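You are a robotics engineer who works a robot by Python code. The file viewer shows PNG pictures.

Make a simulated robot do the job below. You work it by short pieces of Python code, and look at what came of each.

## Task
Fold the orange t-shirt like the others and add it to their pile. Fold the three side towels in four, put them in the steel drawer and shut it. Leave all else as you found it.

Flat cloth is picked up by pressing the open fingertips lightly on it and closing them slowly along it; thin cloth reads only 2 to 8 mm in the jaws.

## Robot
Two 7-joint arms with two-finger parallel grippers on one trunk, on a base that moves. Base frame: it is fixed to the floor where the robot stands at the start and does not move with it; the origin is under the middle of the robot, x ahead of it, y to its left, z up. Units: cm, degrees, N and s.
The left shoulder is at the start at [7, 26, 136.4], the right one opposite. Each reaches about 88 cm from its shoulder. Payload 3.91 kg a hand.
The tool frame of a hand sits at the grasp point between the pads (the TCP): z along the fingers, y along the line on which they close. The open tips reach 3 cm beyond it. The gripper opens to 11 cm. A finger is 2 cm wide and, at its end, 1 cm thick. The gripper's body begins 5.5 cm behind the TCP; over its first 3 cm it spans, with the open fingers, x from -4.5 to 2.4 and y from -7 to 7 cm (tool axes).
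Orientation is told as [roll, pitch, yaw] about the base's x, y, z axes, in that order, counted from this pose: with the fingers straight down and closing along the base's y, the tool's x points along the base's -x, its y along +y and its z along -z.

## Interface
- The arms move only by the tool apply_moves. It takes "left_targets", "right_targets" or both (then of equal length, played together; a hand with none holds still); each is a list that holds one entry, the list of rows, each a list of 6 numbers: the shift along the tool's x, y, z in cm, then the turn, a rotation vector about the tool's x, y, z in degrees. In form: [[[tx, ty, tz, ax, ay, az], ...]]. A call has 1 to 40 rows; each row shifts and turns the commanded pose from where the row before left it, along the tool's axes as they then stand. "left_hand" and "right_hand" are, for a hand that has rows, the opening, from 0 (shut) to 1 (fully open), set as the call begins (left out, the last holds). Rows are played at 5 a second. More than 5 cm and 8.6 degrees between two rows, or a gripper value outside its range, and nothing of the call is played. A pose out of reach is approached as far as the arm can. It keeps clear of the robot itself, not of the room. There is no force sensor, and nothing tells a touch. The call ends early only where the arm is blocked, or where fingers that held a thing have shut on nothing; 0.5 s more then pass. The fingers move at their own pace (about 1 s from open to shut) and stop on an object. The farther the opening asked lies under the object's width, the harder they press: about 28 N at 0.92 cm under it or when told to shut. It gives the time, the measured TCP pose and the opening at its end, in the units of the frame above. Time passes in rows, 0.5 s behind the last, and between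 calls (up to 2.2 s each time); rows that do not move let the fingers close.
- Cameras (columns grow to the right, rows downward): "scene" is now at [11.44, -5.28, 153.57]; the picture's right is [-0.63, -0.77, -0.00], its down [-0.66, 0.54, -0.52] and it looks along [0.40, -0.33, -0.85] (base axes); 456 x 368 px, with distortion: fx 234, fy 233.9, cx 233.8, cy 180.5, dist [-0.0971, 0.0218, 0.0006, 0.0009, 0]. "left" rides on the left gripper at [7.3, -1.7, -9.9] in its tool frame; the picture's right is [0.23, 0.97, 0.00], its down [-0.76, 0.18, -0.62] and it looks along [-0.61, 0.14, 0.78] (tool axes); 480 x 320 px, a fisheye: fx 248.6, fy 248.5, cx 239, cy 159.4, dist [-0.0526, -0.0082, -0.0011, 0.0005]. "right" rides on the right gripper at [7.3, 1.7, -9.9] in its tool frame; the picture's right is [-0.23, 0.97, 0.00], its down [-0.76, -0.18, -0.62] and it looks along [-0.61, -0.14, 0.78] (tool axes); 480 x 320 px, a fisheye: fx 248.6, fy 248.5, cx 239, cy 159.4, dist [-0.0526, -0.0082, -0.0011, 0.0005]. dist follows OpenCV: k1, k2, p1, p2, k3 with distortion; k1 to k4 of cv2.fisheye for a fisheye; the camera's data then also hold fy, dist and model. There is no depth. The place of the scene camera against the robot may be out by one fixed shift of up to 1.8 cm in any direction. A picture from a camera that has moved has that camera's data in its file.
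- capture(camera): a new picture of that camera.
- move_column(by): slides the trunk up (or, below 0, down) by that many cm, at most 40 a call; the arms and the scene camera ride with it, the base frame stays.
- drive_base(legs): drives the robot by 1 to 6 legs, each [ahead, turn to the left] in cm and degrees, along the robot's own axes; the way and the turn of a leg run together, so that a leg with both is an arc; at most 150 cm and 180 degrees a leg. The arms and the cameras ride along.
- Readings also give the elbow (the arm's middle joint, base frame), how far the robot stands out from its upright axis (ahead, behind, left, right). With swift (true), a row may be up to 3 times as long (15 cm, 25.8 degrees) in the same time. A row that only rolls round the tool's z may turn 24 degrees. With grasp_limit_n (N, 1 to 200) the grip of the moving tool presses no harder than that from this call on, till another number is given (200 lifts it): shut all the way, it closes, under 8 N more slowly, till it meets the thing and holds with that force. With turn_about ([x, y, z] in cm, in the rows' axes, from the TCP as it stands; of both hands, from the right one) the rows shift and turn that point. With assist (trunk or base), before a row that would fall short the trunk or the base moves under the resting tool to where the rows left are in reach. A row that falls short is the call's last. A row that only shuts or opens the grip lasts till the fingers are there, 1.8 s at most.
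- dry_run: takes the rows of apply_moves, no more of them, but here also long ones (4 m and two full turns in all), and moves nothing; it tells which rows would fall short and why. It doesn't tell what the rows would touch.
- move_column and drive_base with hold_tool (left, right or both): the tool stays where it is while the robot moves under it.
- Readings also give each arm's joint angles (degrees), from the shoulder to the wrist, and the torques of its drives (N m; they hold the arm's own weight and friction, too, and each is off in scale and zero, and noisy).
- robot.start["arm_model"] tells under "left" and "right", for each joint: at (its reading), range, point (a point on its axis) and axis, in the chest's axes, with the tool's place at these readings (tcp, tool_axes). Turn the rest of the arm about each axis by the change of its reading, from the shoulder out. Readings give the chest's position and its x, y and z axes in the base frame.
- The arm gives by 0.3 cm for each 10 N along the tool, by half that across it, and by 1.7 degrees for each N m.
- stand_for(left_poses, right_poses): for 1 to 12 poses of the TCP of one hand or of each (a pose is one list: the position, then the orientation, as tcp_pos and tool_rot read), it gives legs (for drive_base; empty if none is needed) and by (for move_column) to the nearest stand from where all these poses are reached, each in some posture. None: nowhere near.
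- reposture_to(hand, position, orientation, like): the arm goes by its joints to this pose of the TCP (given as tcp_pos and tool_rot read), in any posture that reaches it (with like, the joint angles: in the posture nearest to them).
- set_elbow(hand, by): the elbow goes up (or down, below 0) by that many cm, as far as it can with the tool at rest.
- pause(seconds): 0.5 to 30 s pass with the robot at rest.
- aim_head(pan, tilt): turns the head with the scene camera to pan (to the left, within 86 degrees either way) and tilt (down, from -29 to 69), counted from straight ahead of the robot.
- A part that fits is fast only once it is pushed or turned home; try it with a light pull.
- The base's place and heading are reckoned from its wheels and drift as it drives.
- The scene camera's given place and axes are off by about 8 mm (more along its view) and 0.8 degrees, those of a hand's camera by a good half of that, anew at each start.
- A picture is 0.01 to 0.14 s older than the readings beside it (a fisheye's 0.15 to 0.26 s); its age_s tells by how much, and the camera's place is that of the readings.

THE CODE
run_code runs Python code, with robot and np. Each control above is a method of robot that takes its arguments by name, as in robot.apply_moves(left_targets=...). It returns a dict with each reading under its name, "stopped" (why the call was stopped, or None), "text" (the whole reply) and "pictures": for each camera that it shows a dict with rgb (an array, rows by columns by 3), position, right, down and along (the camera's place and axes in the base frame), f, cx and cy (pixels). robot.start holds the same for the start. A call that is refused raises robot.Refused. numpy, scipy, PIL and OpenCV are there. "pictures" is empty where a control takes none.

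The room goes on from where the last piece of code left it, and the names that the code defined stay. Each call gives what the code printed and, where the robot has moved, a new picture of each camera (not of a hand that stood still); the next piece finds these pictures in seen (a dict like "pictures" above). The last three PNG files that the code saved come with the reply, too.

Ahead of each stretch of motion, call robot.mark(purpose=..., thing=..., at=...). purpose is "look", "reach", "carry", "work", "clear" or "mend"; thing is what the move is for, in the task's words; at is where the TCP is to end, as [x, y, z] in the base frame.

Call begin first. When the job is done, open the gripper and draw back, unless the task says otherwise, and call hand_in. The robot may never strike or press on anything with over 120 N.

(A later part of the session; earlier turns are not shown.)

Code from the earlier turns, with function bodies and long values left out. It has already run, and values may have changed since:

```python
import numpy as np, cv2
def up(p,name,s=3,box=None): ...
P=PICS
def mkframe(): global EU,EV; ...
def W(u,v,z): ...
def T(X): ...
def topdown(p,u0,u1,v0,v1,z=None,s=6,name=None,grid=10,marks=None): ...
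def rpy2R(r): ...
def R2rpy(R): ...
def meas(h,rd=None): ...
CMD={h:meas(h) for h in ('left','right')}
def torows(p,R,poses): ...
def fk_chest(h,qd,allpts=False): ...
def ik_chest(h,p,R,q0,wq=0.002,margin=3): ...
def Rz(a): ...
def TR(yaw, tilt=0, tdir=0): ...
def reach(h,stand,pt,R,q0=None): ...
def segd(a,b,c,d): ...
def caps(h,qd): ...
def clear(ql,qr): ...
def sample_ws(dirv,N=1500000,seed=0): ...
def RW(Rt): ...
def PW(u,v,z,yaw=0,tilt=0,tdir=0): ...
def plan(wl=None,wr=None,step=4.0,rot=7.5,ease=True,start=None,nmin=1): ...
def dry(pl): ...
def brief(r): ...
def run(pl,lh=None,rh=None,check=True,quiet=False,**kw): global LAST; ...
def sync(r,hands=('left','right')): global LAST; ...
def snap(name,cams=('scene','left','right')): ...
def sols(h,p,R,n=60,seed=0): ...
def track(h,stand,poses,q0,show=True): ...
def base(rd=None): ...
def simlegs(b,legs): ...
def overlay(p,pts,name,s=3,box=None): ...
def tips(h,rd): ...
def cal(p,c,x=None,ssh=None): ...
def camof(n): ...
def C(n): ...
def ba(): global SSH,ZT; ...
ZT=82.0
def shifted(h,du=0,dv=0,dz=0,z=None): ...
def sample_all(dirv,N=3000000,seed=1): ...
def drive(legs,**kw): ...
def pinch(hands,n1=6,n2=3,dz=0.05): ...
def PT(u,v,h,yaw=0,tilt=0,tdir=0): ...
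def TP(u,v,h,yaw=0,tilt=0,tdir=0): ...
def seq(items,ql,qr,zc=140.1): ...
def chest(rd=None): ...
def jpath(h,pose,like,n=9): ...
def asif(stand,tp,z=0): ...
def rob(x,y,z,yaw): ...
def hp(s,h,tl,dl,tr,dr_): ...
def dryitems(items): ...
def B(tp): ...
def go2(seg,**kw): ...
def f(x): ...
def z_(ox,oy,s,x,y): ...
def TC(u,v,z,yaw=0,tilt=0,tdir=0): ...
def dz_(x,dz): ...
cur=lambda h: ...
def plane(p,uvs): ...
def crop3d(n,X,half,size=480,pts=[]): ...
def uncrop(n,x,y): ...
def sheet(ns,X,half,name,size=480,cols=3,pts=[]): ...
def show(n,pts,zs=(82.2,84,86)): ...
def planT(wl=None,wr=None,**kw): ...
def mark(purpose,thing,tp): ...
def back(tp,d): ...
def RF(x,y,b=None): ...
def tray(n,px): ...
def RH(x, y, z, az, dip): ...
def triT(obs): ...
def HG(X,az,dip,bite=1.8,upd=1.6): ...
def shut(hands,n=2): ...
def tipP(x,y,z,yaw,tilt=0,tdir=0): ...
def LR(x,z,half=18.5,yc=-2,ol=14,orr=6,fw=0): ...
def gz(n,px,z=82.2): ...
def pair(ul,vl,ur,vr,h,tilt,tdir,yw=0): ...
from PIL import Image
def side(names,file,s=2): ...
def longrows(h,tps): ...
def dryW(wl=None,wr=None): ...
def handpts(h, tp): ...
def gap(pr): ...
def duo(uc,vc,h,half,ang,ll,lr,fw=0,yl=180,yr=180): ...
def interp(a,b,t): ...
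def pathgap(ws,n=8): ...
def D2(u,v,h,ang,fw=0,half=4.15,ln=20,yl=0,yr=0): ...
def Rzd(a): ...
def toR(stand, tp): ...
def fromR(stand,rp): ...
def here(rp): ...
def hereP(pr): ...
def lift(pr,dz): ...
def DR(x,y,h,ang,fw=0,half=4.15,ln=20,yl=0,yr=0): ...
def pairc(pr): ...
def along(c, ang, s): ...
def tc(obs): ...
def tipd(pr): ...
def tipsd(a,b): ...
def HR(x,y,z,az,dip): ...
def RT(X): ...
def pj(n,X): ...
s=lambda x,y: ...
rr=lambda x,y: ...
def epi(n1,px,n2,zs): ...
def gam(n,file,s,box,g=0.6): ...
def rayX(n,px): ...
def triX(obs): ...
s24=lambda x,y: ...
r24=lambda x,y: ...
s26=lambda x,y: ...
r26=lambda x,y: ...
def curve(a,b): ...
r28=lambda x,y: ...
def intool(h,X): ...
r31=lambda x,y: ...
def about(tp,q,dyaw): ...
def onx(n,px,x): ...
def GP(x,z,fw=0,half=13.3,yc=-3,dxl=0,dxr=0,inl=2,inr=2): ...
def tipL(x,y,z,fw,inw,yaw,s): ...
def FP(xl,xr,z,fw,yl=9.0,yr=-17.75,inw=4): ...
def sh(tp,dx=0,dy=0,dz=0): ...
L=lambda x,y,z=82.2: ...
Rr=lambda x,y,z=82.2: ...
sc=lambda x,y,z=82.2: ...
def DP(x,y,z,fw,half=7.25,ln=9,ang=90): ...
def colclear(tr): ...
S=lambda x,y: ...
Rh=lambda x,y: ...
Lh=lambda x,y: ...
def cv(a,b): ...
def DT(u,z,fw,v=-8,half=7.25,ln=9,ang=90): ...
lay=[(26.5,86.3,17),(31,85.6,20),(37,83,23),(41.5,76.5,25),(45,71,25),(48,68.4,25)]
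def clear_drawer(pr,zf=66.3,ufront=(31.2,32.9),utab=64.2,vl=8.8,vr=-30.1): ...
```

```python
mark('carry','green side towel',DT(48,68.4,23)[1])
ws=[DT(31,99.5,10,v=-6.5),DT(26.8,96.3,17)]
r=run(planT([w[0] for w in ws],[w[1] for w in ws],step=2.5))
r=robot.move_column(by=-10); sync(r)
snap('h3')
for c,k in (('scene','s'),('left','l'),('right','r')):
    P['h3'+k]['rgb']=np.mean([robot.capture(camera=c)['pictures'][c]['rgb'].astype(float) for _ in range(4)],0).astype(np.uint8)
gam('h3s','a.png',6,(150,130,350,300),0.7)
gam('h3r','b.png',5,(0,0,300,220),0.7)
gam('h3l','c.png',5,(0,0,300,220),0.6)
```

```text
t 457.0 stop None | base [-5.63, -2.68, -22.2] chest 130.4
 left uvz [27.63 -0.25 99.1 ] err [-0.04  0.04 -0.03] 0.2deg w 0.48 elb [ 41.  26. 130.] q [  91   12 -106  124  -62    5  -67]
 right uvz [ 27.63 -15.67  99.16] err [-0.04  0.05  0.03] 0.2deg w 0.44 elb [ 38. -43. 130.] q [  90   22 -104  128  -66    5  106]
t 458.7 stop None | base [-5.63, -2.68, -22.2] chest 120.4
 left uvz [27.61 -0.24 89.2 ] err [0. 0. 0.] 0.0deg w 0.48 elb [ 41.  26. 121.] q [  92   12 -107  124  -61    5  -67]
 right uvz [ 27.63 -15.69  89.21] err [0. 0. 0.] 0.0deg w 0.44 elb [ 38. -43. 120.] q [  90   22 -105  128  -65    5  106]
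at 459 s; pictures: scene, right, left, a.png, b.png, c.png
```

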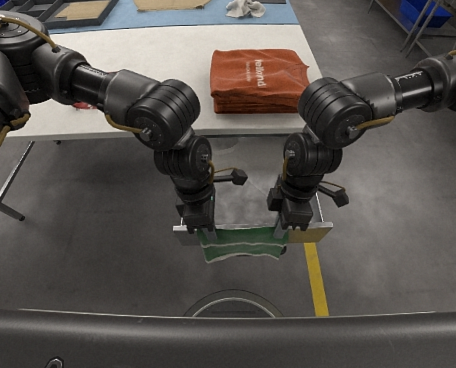

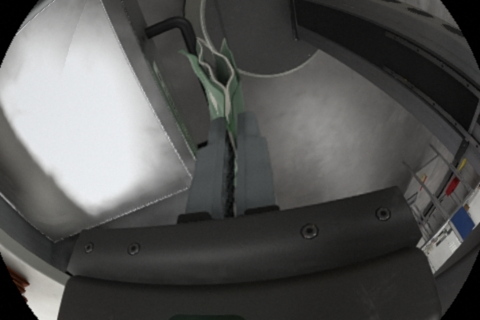

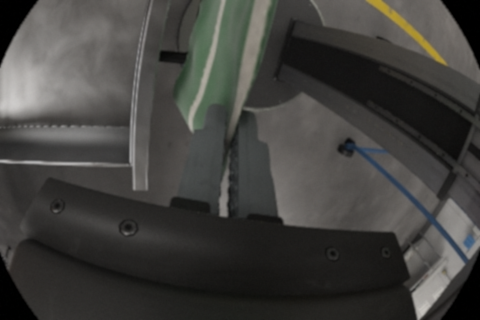

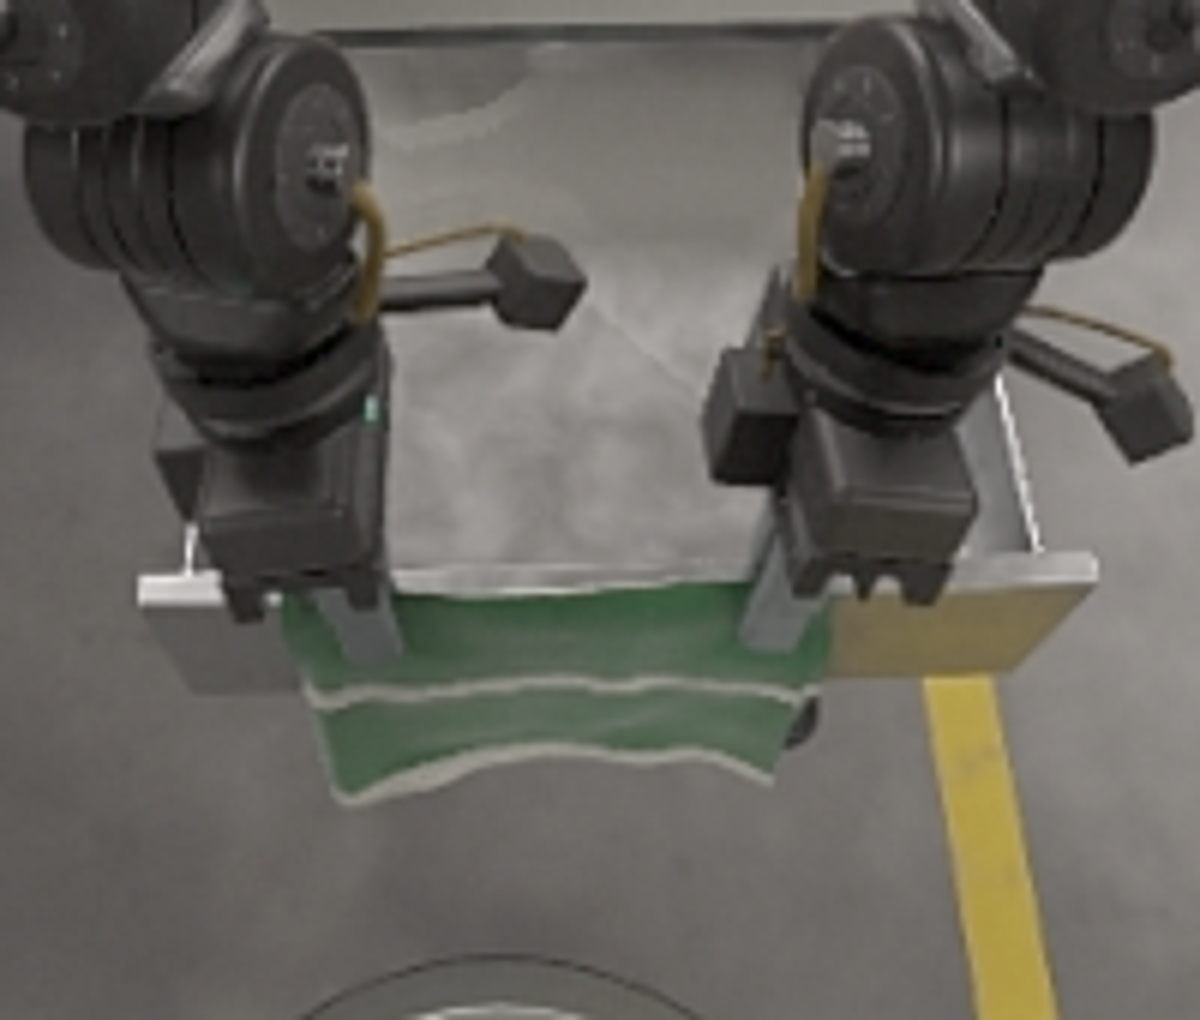

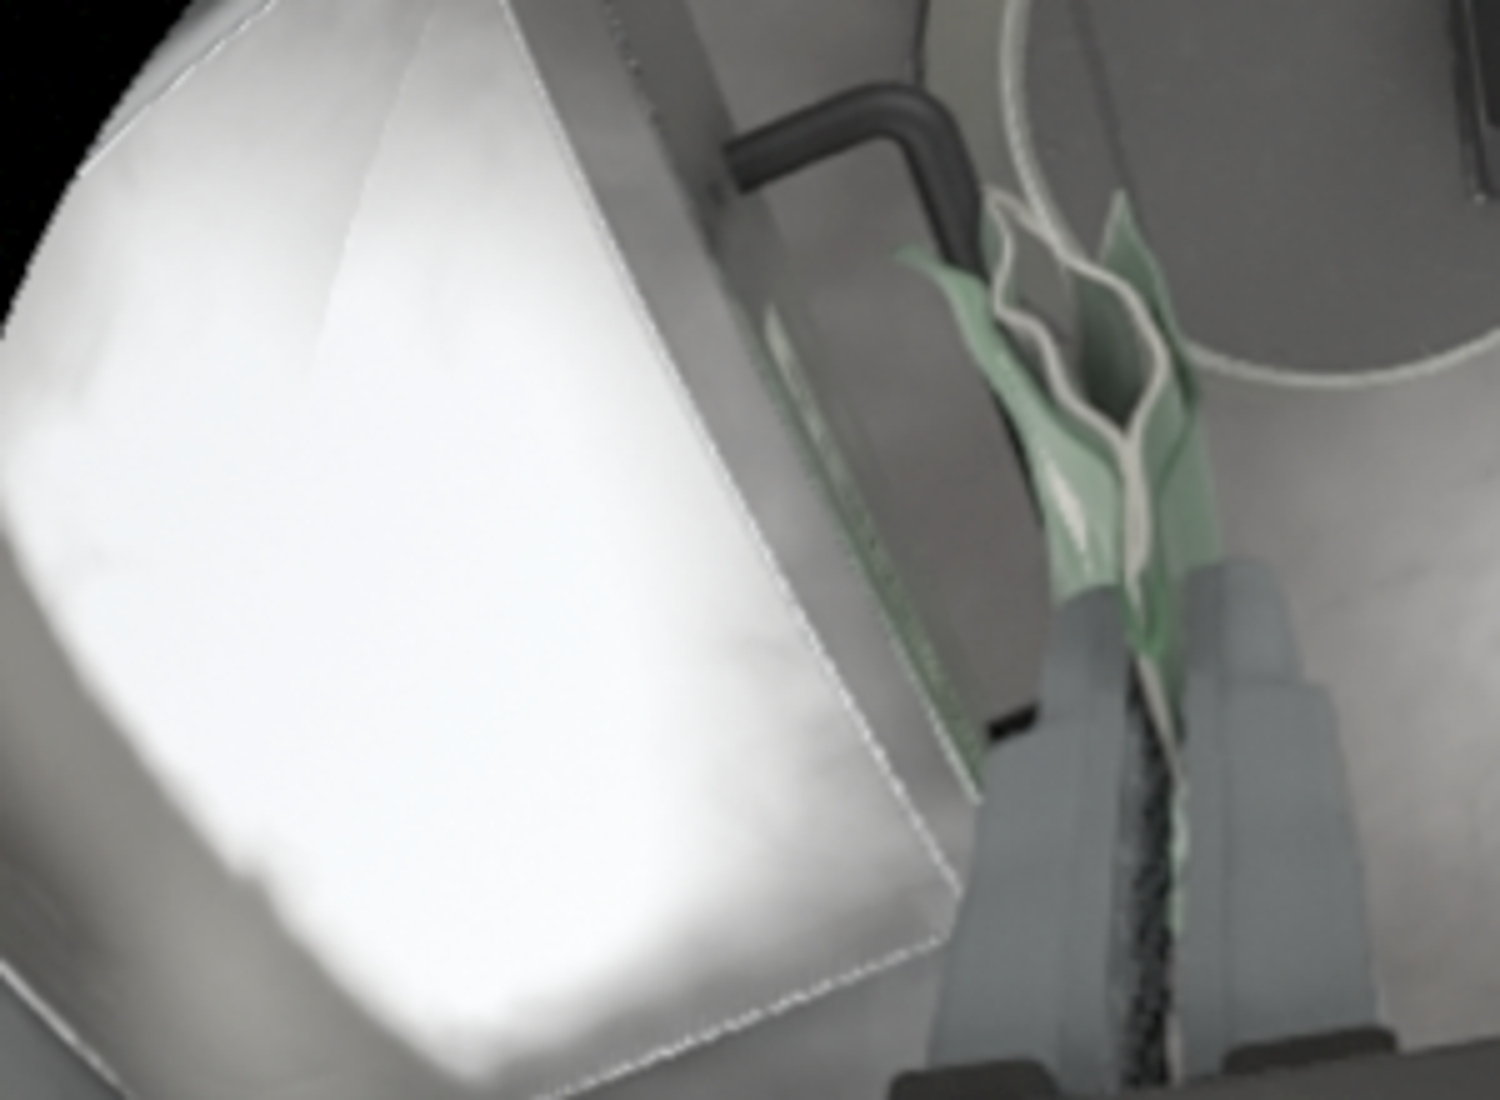

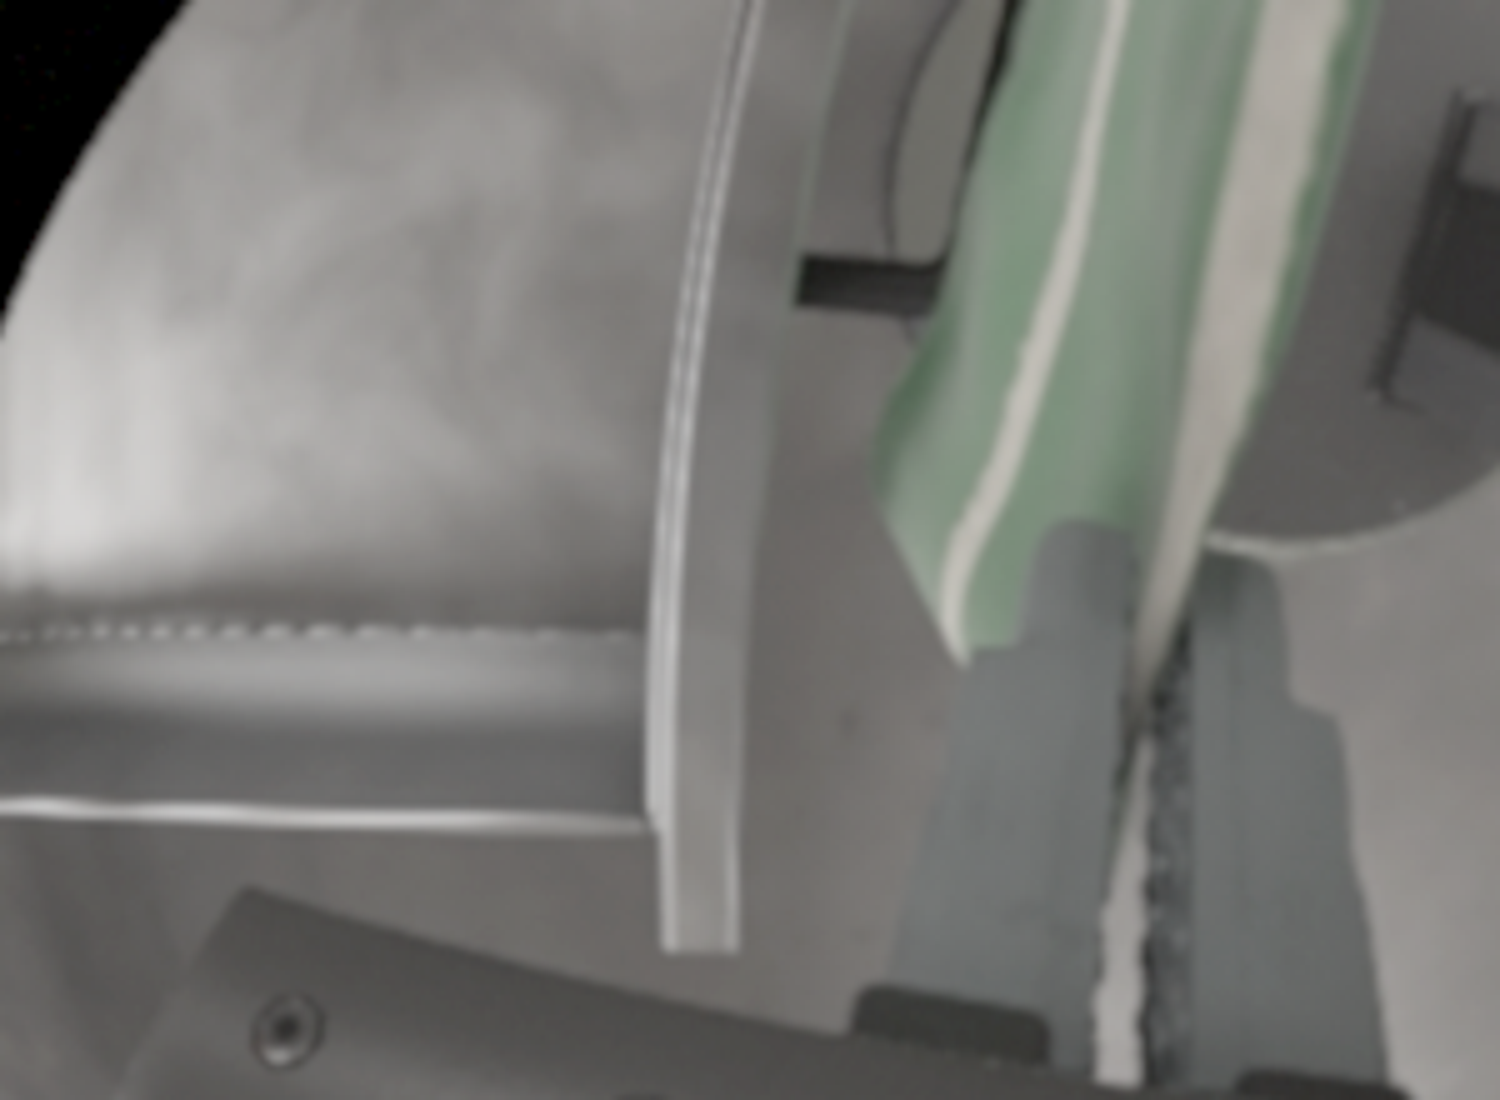

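```python
L3=lambda x,y:('h3l',(x/5-.5,y/5-.5)); R3=lambda x,y:('h3r',(x/5-.5,y/5-.5))
for nm,ob in [('panelL in',[L3(662,951),Rh(1280,667)]),('panelL out',[L3(740,951),Rh(1318,660)])]:
    X,res=triT(ob); print(nm,X.round(2),res)
for z in (65,66,67):
    print(z,'h3l',gz(*L3(250,628),z).round(2),gz(*L3(600,636),z).round(2),'h3r',gz(*R3(600,1078),z).round(2),gz(*R3(900,953),z).round(2),'h2l',gz(*Lh(800,413),z).round(2),'h2r',gz(*Rh(950,533),z).round(2))
    print('   right wall floor',gz(*R3(150,110),z).round(2),gz(*S(895,450),z).round(2),' back',gz(*R3(60,1030),z).round(1))
for z in (76,77): print(z,'top',gz(*L3(300,815),z).round(2),gz(*Lh(790,486),z).round(2),gz(*Rh(890,680),z).round(2))
```

```text
panelL in [32.43 11.01 77.81] [0.07 0.07]
panelL out [30.75 12.   76.64] [0.04 0.04]
65 h3l [47.01  9.78 65.  ] [35.01  9.85 65.  ] h3r [53.29 11.19 65.  ] [38.44 11.06 65.  ] h2l [42.11  9.06 65.  ] h2r [45.35 10.31 65.  ]
   right wall floor [ 45.85 -30.42  65.  ] [ 49.87 -30.77  65.  ]  back [77.  -4.9 65. ]
66 h3l [46.55  9.32 66.  ] [34.91  9.39 66.  ] h3r [52.53 10.1  66.  ] [38.13  9.97 66.  ] h2l [42.03  8.84 66.  ] h2r [45.13  9.65 66.  ]
   right wall floor [ 45.32 -30.24  66.  ] [ 49.37 -30.46  66.  ]  back [75.5 -5.5 66. ]
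67 h3l [46.08  8.86 67.  ] [34.81  8.93 67.  ] h3r [51.76  9.01 67.  ] [37.82  8.89 67.  ] h2l [41.95  8.62 67.  ] h2r [44.91  8.99 67.  ]
   right wall floor [ 44.78 -30.06  67.  ] [ 48.88 -30.15  67.  ]  back [74.  -6.1 67. ]
76 top [41.22  9.17 76.  ] [41.15  9.03 76.  ] [47.19  9.08 76.  ]
77 top [40.79  8.52 77.  ] [41.07  8.74 77.  ] [46.85  8.26 77.  ]
at 459 s; pictures: none, as the robot has not moved
```

```python
lay=[(31,85.4,20),(37,82.8,23),(41.3,76.8,24),(44.6,71.8,24),(48,69.1,24)]
ws=[DT(*w) for w in lay]
pl=planT([w[0] for w in ws],[w[1] for w in ws],step=1.8); print(len(pl['left']))
r=run(pl)
snap('h4')
gam('h4s','a.png',6,(150,130,350,300),0.7)
side(['h4l','h4r'],'b.png',2)
```

```text
19
t 464.1 stop None | base [-5.63, -2.68, -22.2] chest 120.5
 left uvz [49.23 -0.31 71.71] err [ 0.02 -0.03 -0.1 ] 0.4deg w 0.48 elb [ 38.  12. 109.] q [  75  -10 -138   35  -53   49 -118]
 right uvz [ 49.16 -15.67  71.71] err [-0.05  0.05 -0.1 ] 0.3deg w 0.44 elb [ 38. -26. 109.] q [  75   -5 -134   36  -59   47   51]
at 464 s; pictures: scene, right, left, a.png, b.png
```

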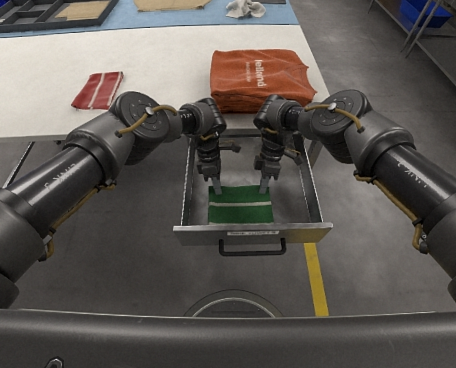

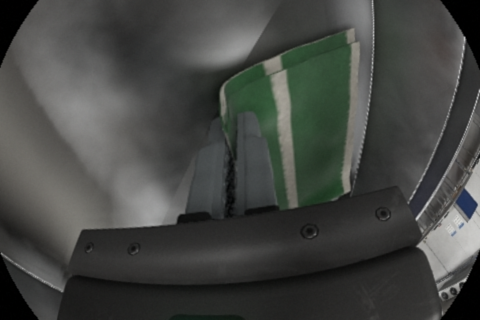

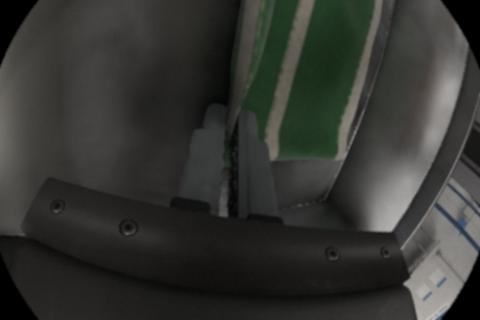

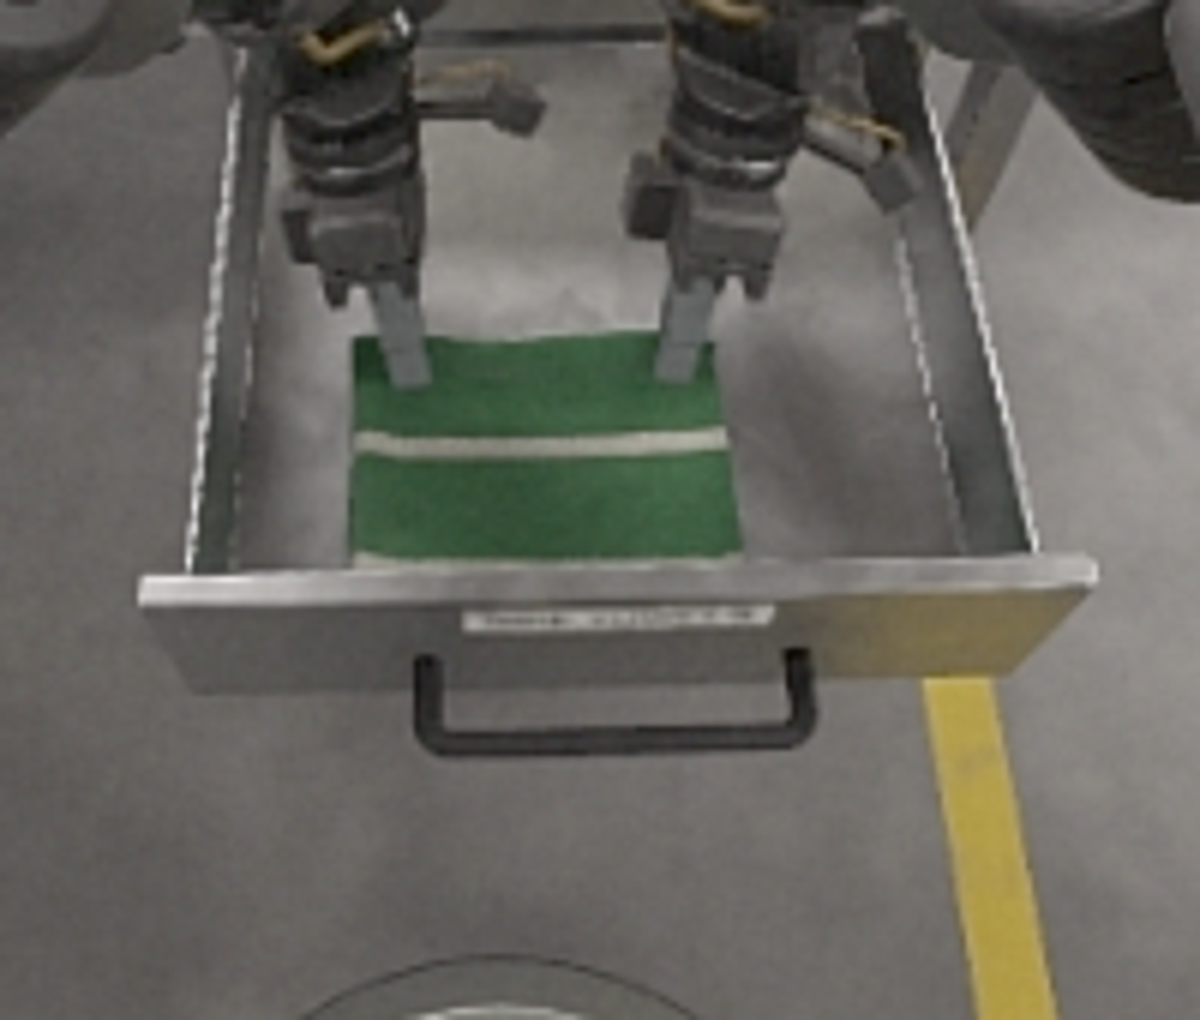

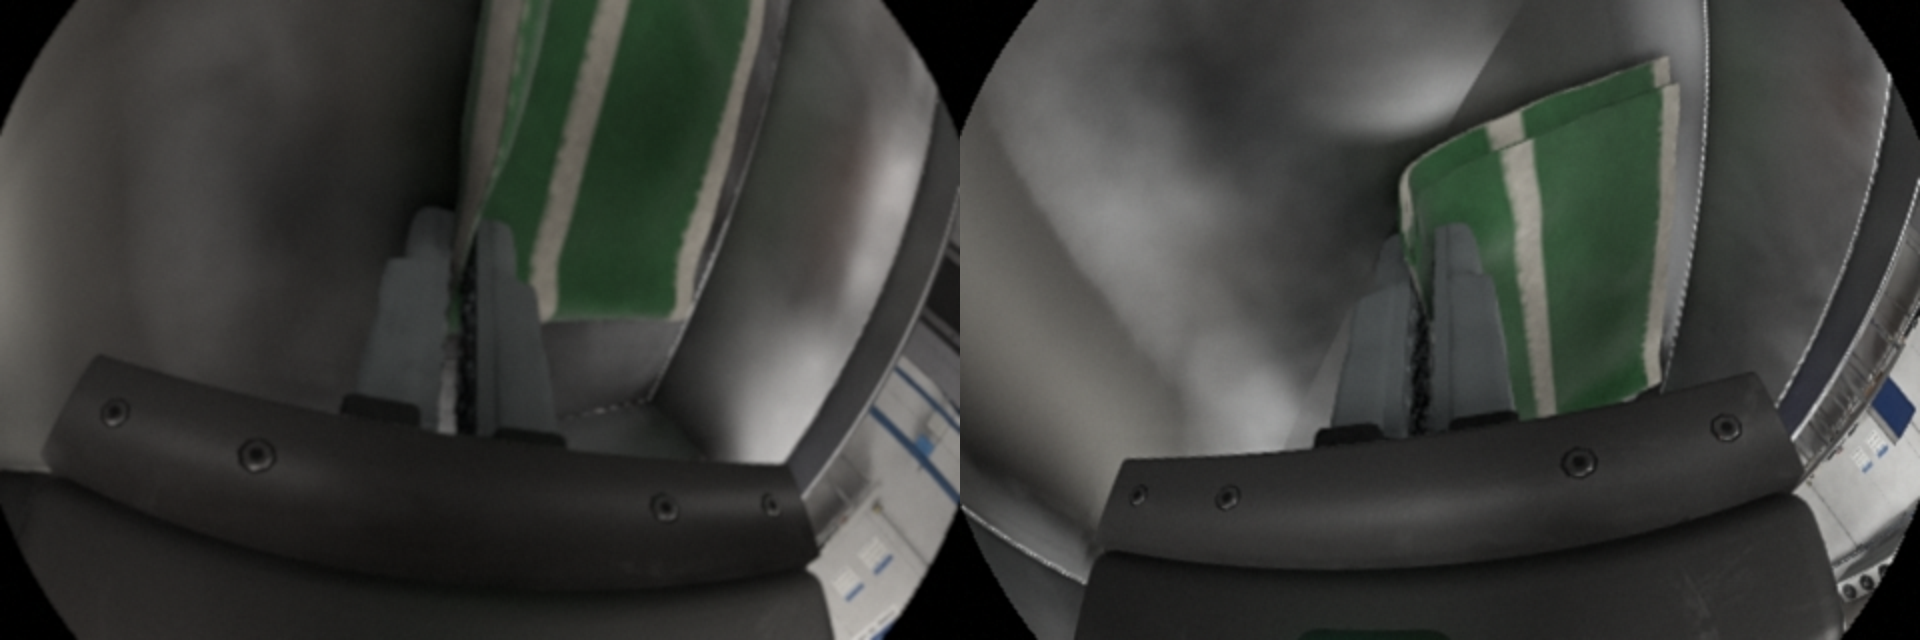

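```python
ws=[DT(48.3,69.3,24),DT(49.3,71.2,22),DT(49.6,74,18),DT(48.5,80,12),DT(45,88,6)]
print([clear_drawer(w) for w in ws])
pl=planT([w[0] for w in ws],[w[1] for w in ws],step=1.6,rot=3)
pl={h:[CMD[h]]+pl[h] for h in pl}; print(len(pl['left']),dry(pl))
mark('clear','green side towel',ws[-1][1])
r=run(pl,lh=3.4,rh=3.4)
snap('h5')
gam('h5s','a.png',6,(150,130,350,300),0.7)
side(['h5l','h5r'],'b.png',2)
```

```text
[{'panel': 12.1, 'table': 3.2, 'wl': 3.1, 'wr': 3.8, 'pile': 3.9}, {'panel': 12.9, 'table': 2.8, 'wl': 3.4, 'wr': 5.3, 'pile': 4.7}, {'panel': 13.2, 'table': 4.4, 'wl': 4.6, 'wr': 8.1, 'pile': 7.3}, {'panel': 12.2, 'table': 8.3, 'wl': 9.0, 'wr': 14.1, 'pile': 11.9}, {'panel': 12.6, 'table': 16.7, 'wl': 14.2, 'wr': 17.9, 'pile': 17.9}]
16 every row is in reach
t 468.2 stop None | base [-5.63, -2.68, -22.2] chest 120.4
 left uvz [45.37 -0.28 90.87] err [ 0.06  0.   -0.08] 0.3deg w 3.37 elb [ 41.  25. 125.] q [  98   12 -111   96  -61   12  -93]
 right uvz [ 45.32 -15.7   90.88] err [ 0.01  0.02 -0.07] 0.4deg w 3.37 elb [ 39. -41. 123.] q [  96   19 -106   98  -67   11   80]
at 468 s; pictures: scene, right, left, a.png, b.png
```

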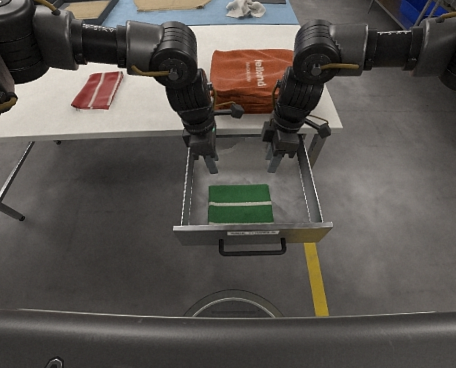

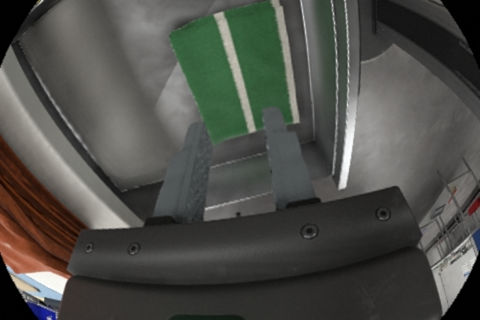

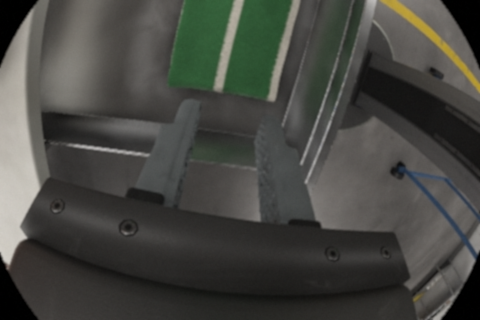

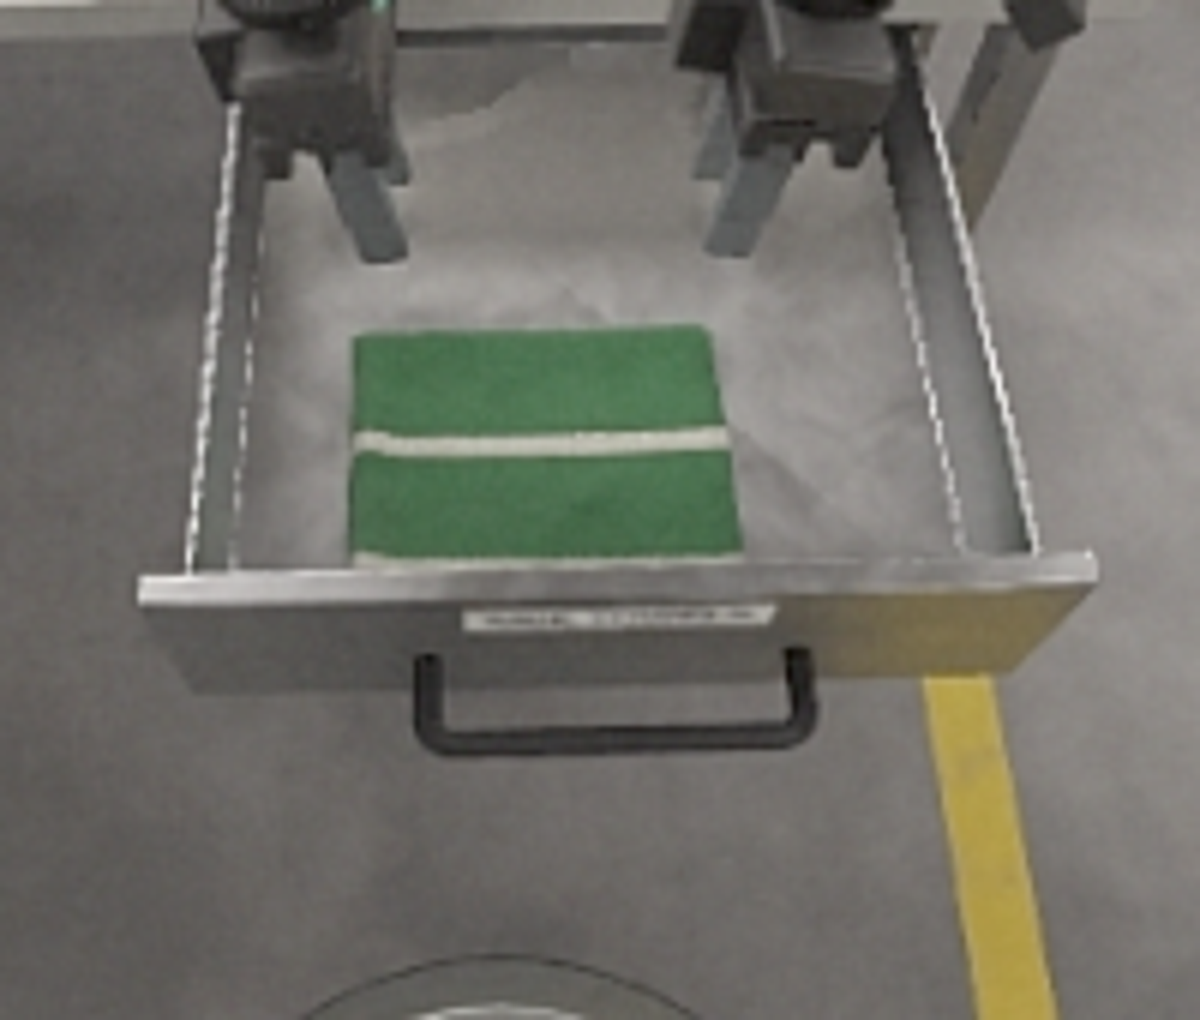

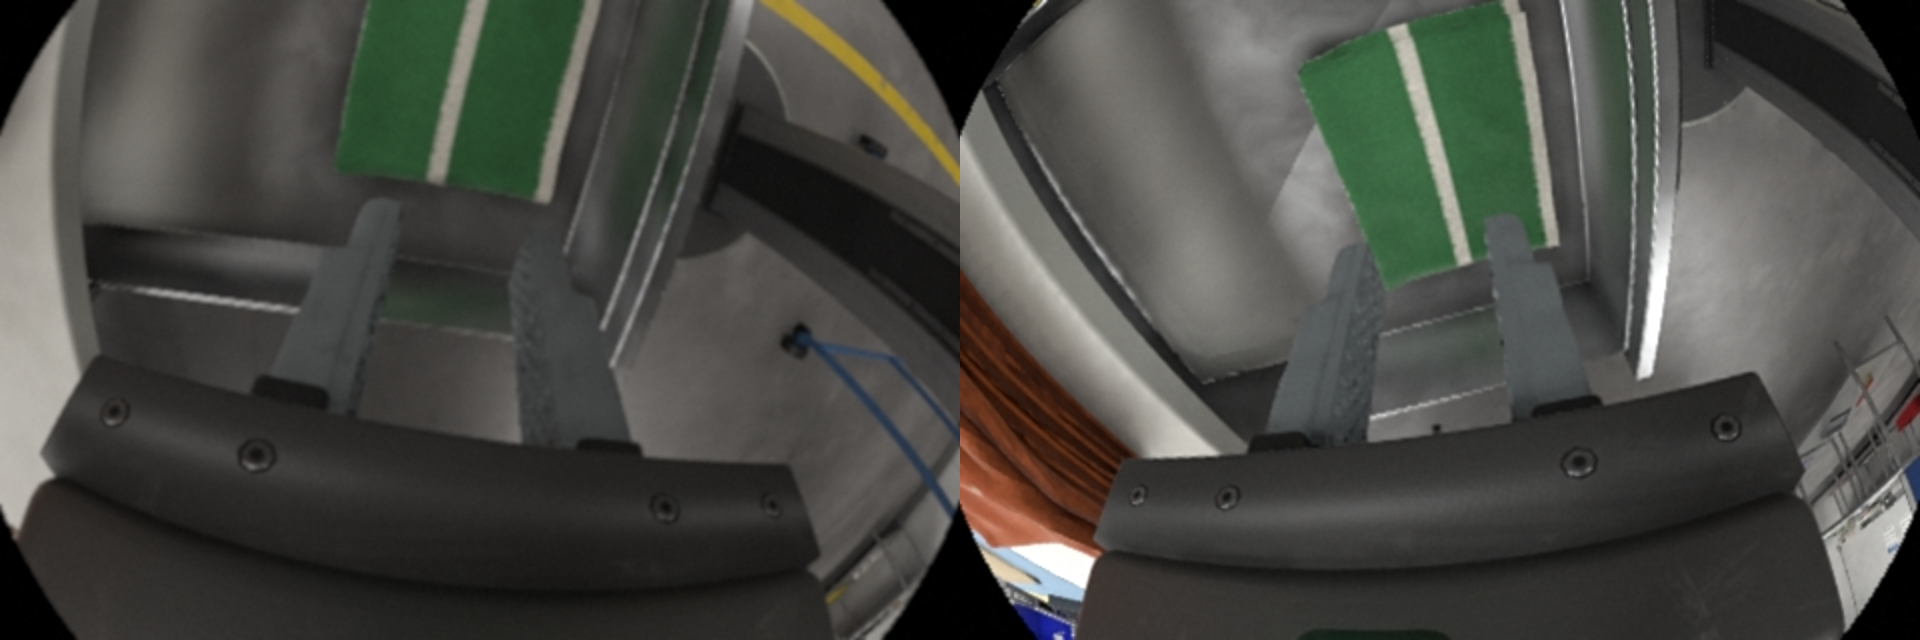

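```python
Lp=lambda x,y:('h5l',(x/2-.5,y/2-.5)); Rp=lambda x,y:('h5r',((x-960)/2-.5,y/2-.5)); Sp=lambda x,y:('h5s',(150+x/6-.5,130+y/6-.5))
for nm,ob in [('rimL',[Lp(337,170),Rp(1388,290),Sp(353,336)]),('freeL',[Lp(550,202),Rp(1559,245)]),('stripeL',[Lp(437,184),Rp(1465,264),Sp(354,440)]),('rimR',[Rp(1298,72),Sp(708,325)]),('stripeR',[Rp(1398,32),Sp(728,437)])]:
    X,res=triT(ob); print(nm,X.round(1),res)
topdown(C('h5s'),65,110,25,65,82.8,16,'a.png',5)
topdown(C('g35r'),65,110,25,65,82.8,16,'b.png',5)
topdown(C('g39s'),65,110,25,65,82.8,16,'c.png',5)
o=Image.new('RGB',(1920,720))
for i,f in enumerate('abc'): o.paste(Image.open(f+'.png'),(640*i,0))
o.save('d.png')
import os
for f in 'abc': os.remove(f+'.png')
```

```text
rimL [50.6  2.6 68.6] [0.04 0.05 0.08]
freeL [36.   2.2 69.2] [0.09 0.09]
stripeL [43.9  2.4 68.6] [0.18 0.21 0.17]
rimR [ 50.5 -17.4  69.4] [0.08 0.08]
stripeR [ 43.9 -17.9  68.7] [0.06 0.06]
at 468 s; pictures: d.png
```

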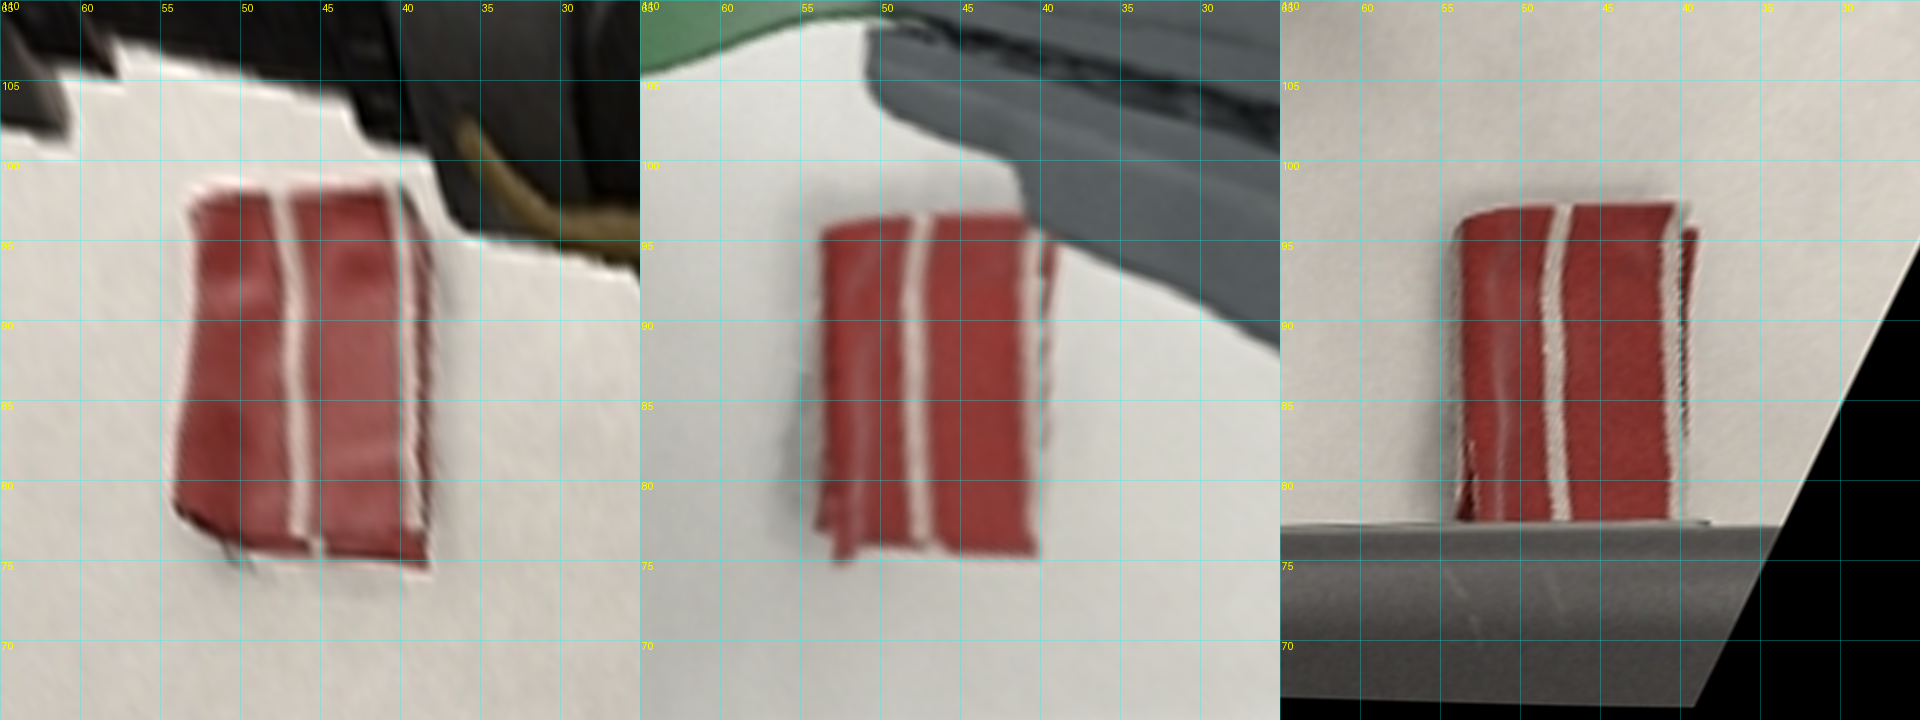

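```python
ws=[DR(48,-2.5,10,105,4,7.25,9),DR(46.5,-2,12,145,4,7.25,9),DR(45,-2,12.5,180,4,7.25,9)]
pl=planT([w[0] for w in ws],[w[1] for w in ws],step=3,rot=7.5); print(len(pl['left']),dry(pl),pathgap([(cur('left'),cur('right'))]+ws))
ws2=ws+[DR(45,-2,0.4,180,4,7.25,9),DR(45,-4.3,0.4,180,4,7.25,9),DR(45,-6,8,180,10,7.25,9),DR(44,-5,15,170,10,7.25,9),DR(38,-3,17,130,12,7.25,9),DR(31,-3,16,90,17,7.25,9)]
print(dryW([w[0] for w in ws2],[w[1] for w in ws2]))
legs=[(0,68),(29,0),(50,-63)]
tr=simlegs(base(),legs); print(tr[[19,39,59]].round(1))
def colclear(tr):
    d=1e9
    for u,v,h in tr:
        Q=Rzd(h)[:2,:2]
        for q in [(-5.7,10.8),(-5.7,-10.8),(-28,12),(-28,-12),(-17,13),(-17,-13)]:
            p=Q@np.array(q)+[u,v]
            du=max(26-p[0],0); dv=max(p[1]-11,-32-p[1],0); d=min(d,np.hypot(du,dv), max(64-p[0],0))
    return d
print(colclear(tr))
```

```text
14 every row is in reach 2.7
every row is in reach
[[-4.3 -4.5 66.6]
 [ 7.2 22.1 66.6]
 [46.1 49.4  3.6]]
11.171384161609575
at 468 s; pictures: scene
```

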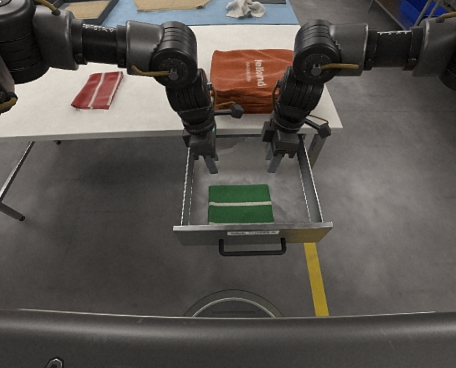

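```python
legs=[(0,70),(33.5,0),(44,-65)]
tr=simlegs(base(),legs); print(tr[[19,39,59]].round(1),colclear(tr))
ws=[DR(48.3-3.3*t,-2.6+0.6*t,8+4.5*min(1,1.6*t),92+88*t,4,7.3,9) for t in (0.2,0.4,0.6,0.8,1.0)]
pl=planT([w[0] for w in ws],[w[1] for w in ws],step=3,rot=7.5); print(len(pl['left']),pathgap([(cur('left'),cur('right'))]+ws))
robot.mark(purpose='reach',thing='red side towel',at=[round(float(x),1) for x in W(94,52,85.4)])
r=run(pl,lh=5,rh=5)
r=drive(legs)
snap('i1')
side(['i1l','i1r'],'a.png',2)
up(P['i1s'],'b.png',2.5)
```

```text
[[-4.3 -4.5 68.6]
 [ 7.9 26.7 68.6]
 [41.6 51.2  3.6]] 11.781152410398732
14 3.5
t 471.5 stop None | base [-5.63, -2.68, -22.2] chest 120.3
 left uvz [32.89 -7.25 97.41] err [ 0.02 -0.05 -0.05] 0.3deg w 4.96 elb [ 38.  14. 133.] q [ 111   -5 -104  123  -67   -1   37]
 right uvz [48.37 -7.59 97.41] err [-0.03 -0.   -0.05] 0.3deg w 5.07 elb [ 38. -24. 132.] q [ 110   -7 -122   77  -66   36   -7]
t 480.1 stop None | base [56.73, 32.85, -18.4] chest 120.3
 left uvz [78.75 50.47 97.4 ] err [0. 0. 0.] 0.0deg w 4.96 elb [ 83.  72. 133.] q [ 111   -5 -104  123  -67   -1   37]
 right uvz [94.23 50.97 97.41] err [0. 0. 0.] 0.0deg w 5.07 elb [ 85.  33. 132.] q [ 110   -6 -122   77  -66   36   -8]
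base [41.37 50.85  2.4 ]
at 480 s; pictures: scene, right, left, a.png, b.png
```

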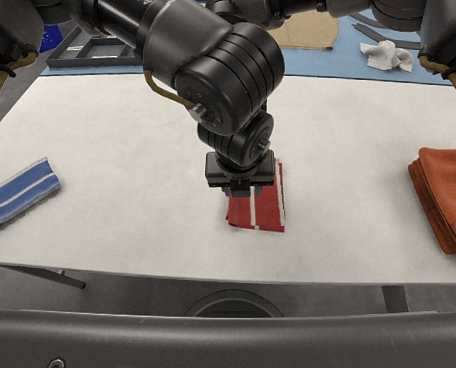

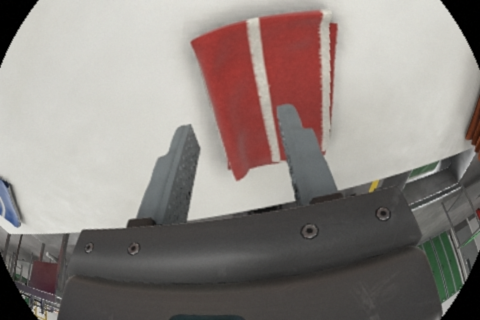

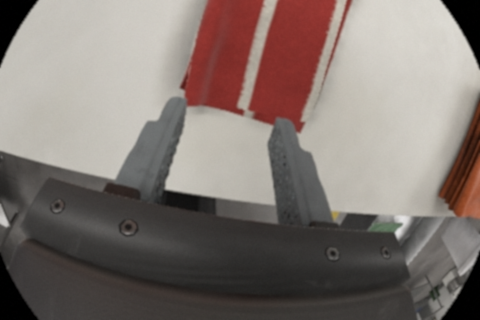

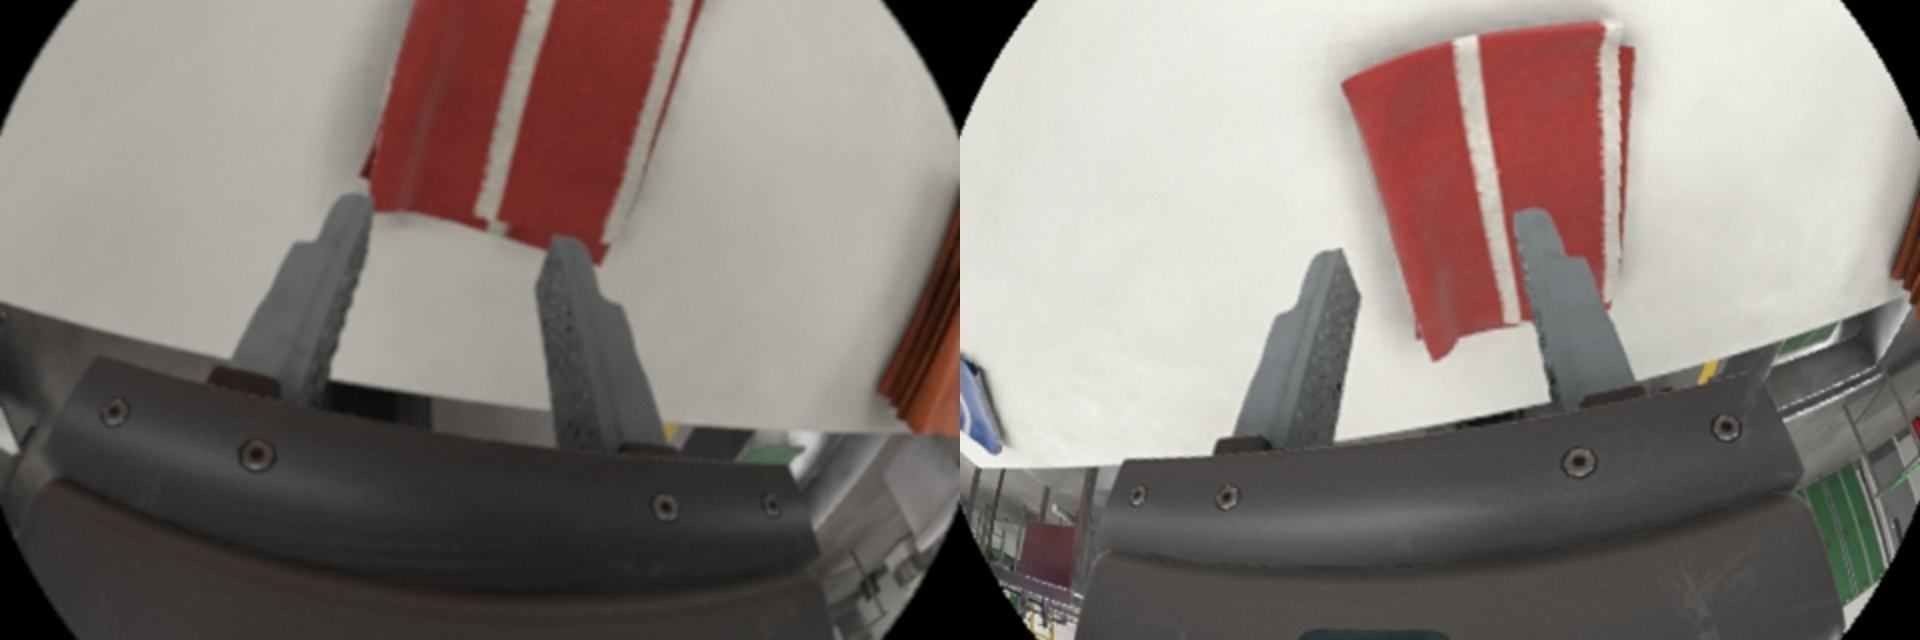

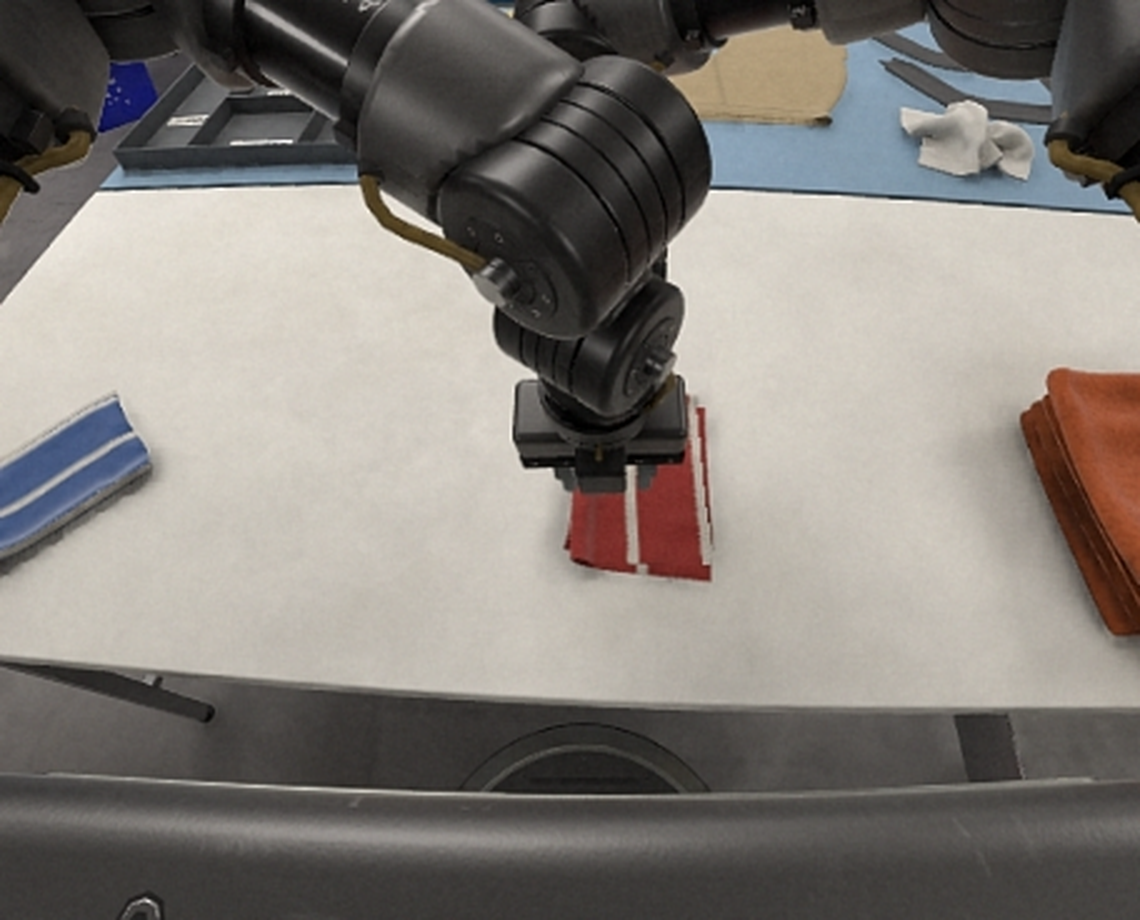

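```python
def snapavg(n,k=4):
    snap(n)
    for c in ('scene','left','right'):
        P[n+c[0]]['rgb']=np.mean([robot.capture(camera=c)['pictures'][c]['rgb'].astype(float) for _ in range(k)],0).astype(np.uint8)
snapavg('i2')
ims=[]
for n in ('i2l','i2r','i2s'):
    topdown(C(n),72,102,35,58,83.5,26,'t.png',2); ims.append(Image.open('t.png').copy())
o=Image.new('RGB',(598*3,780))
for i,im in enumerate(ims): o.paste(im,(598*i,0))
os.remove('t.png')
o.save('a.png')
gam('i2s','b.png',14,(215,185,295,245),0.7)
side(['i2l','i2r'],'c.png',2)
```

```text
at 480 s; pictures: a.png, b.png, c.png
```

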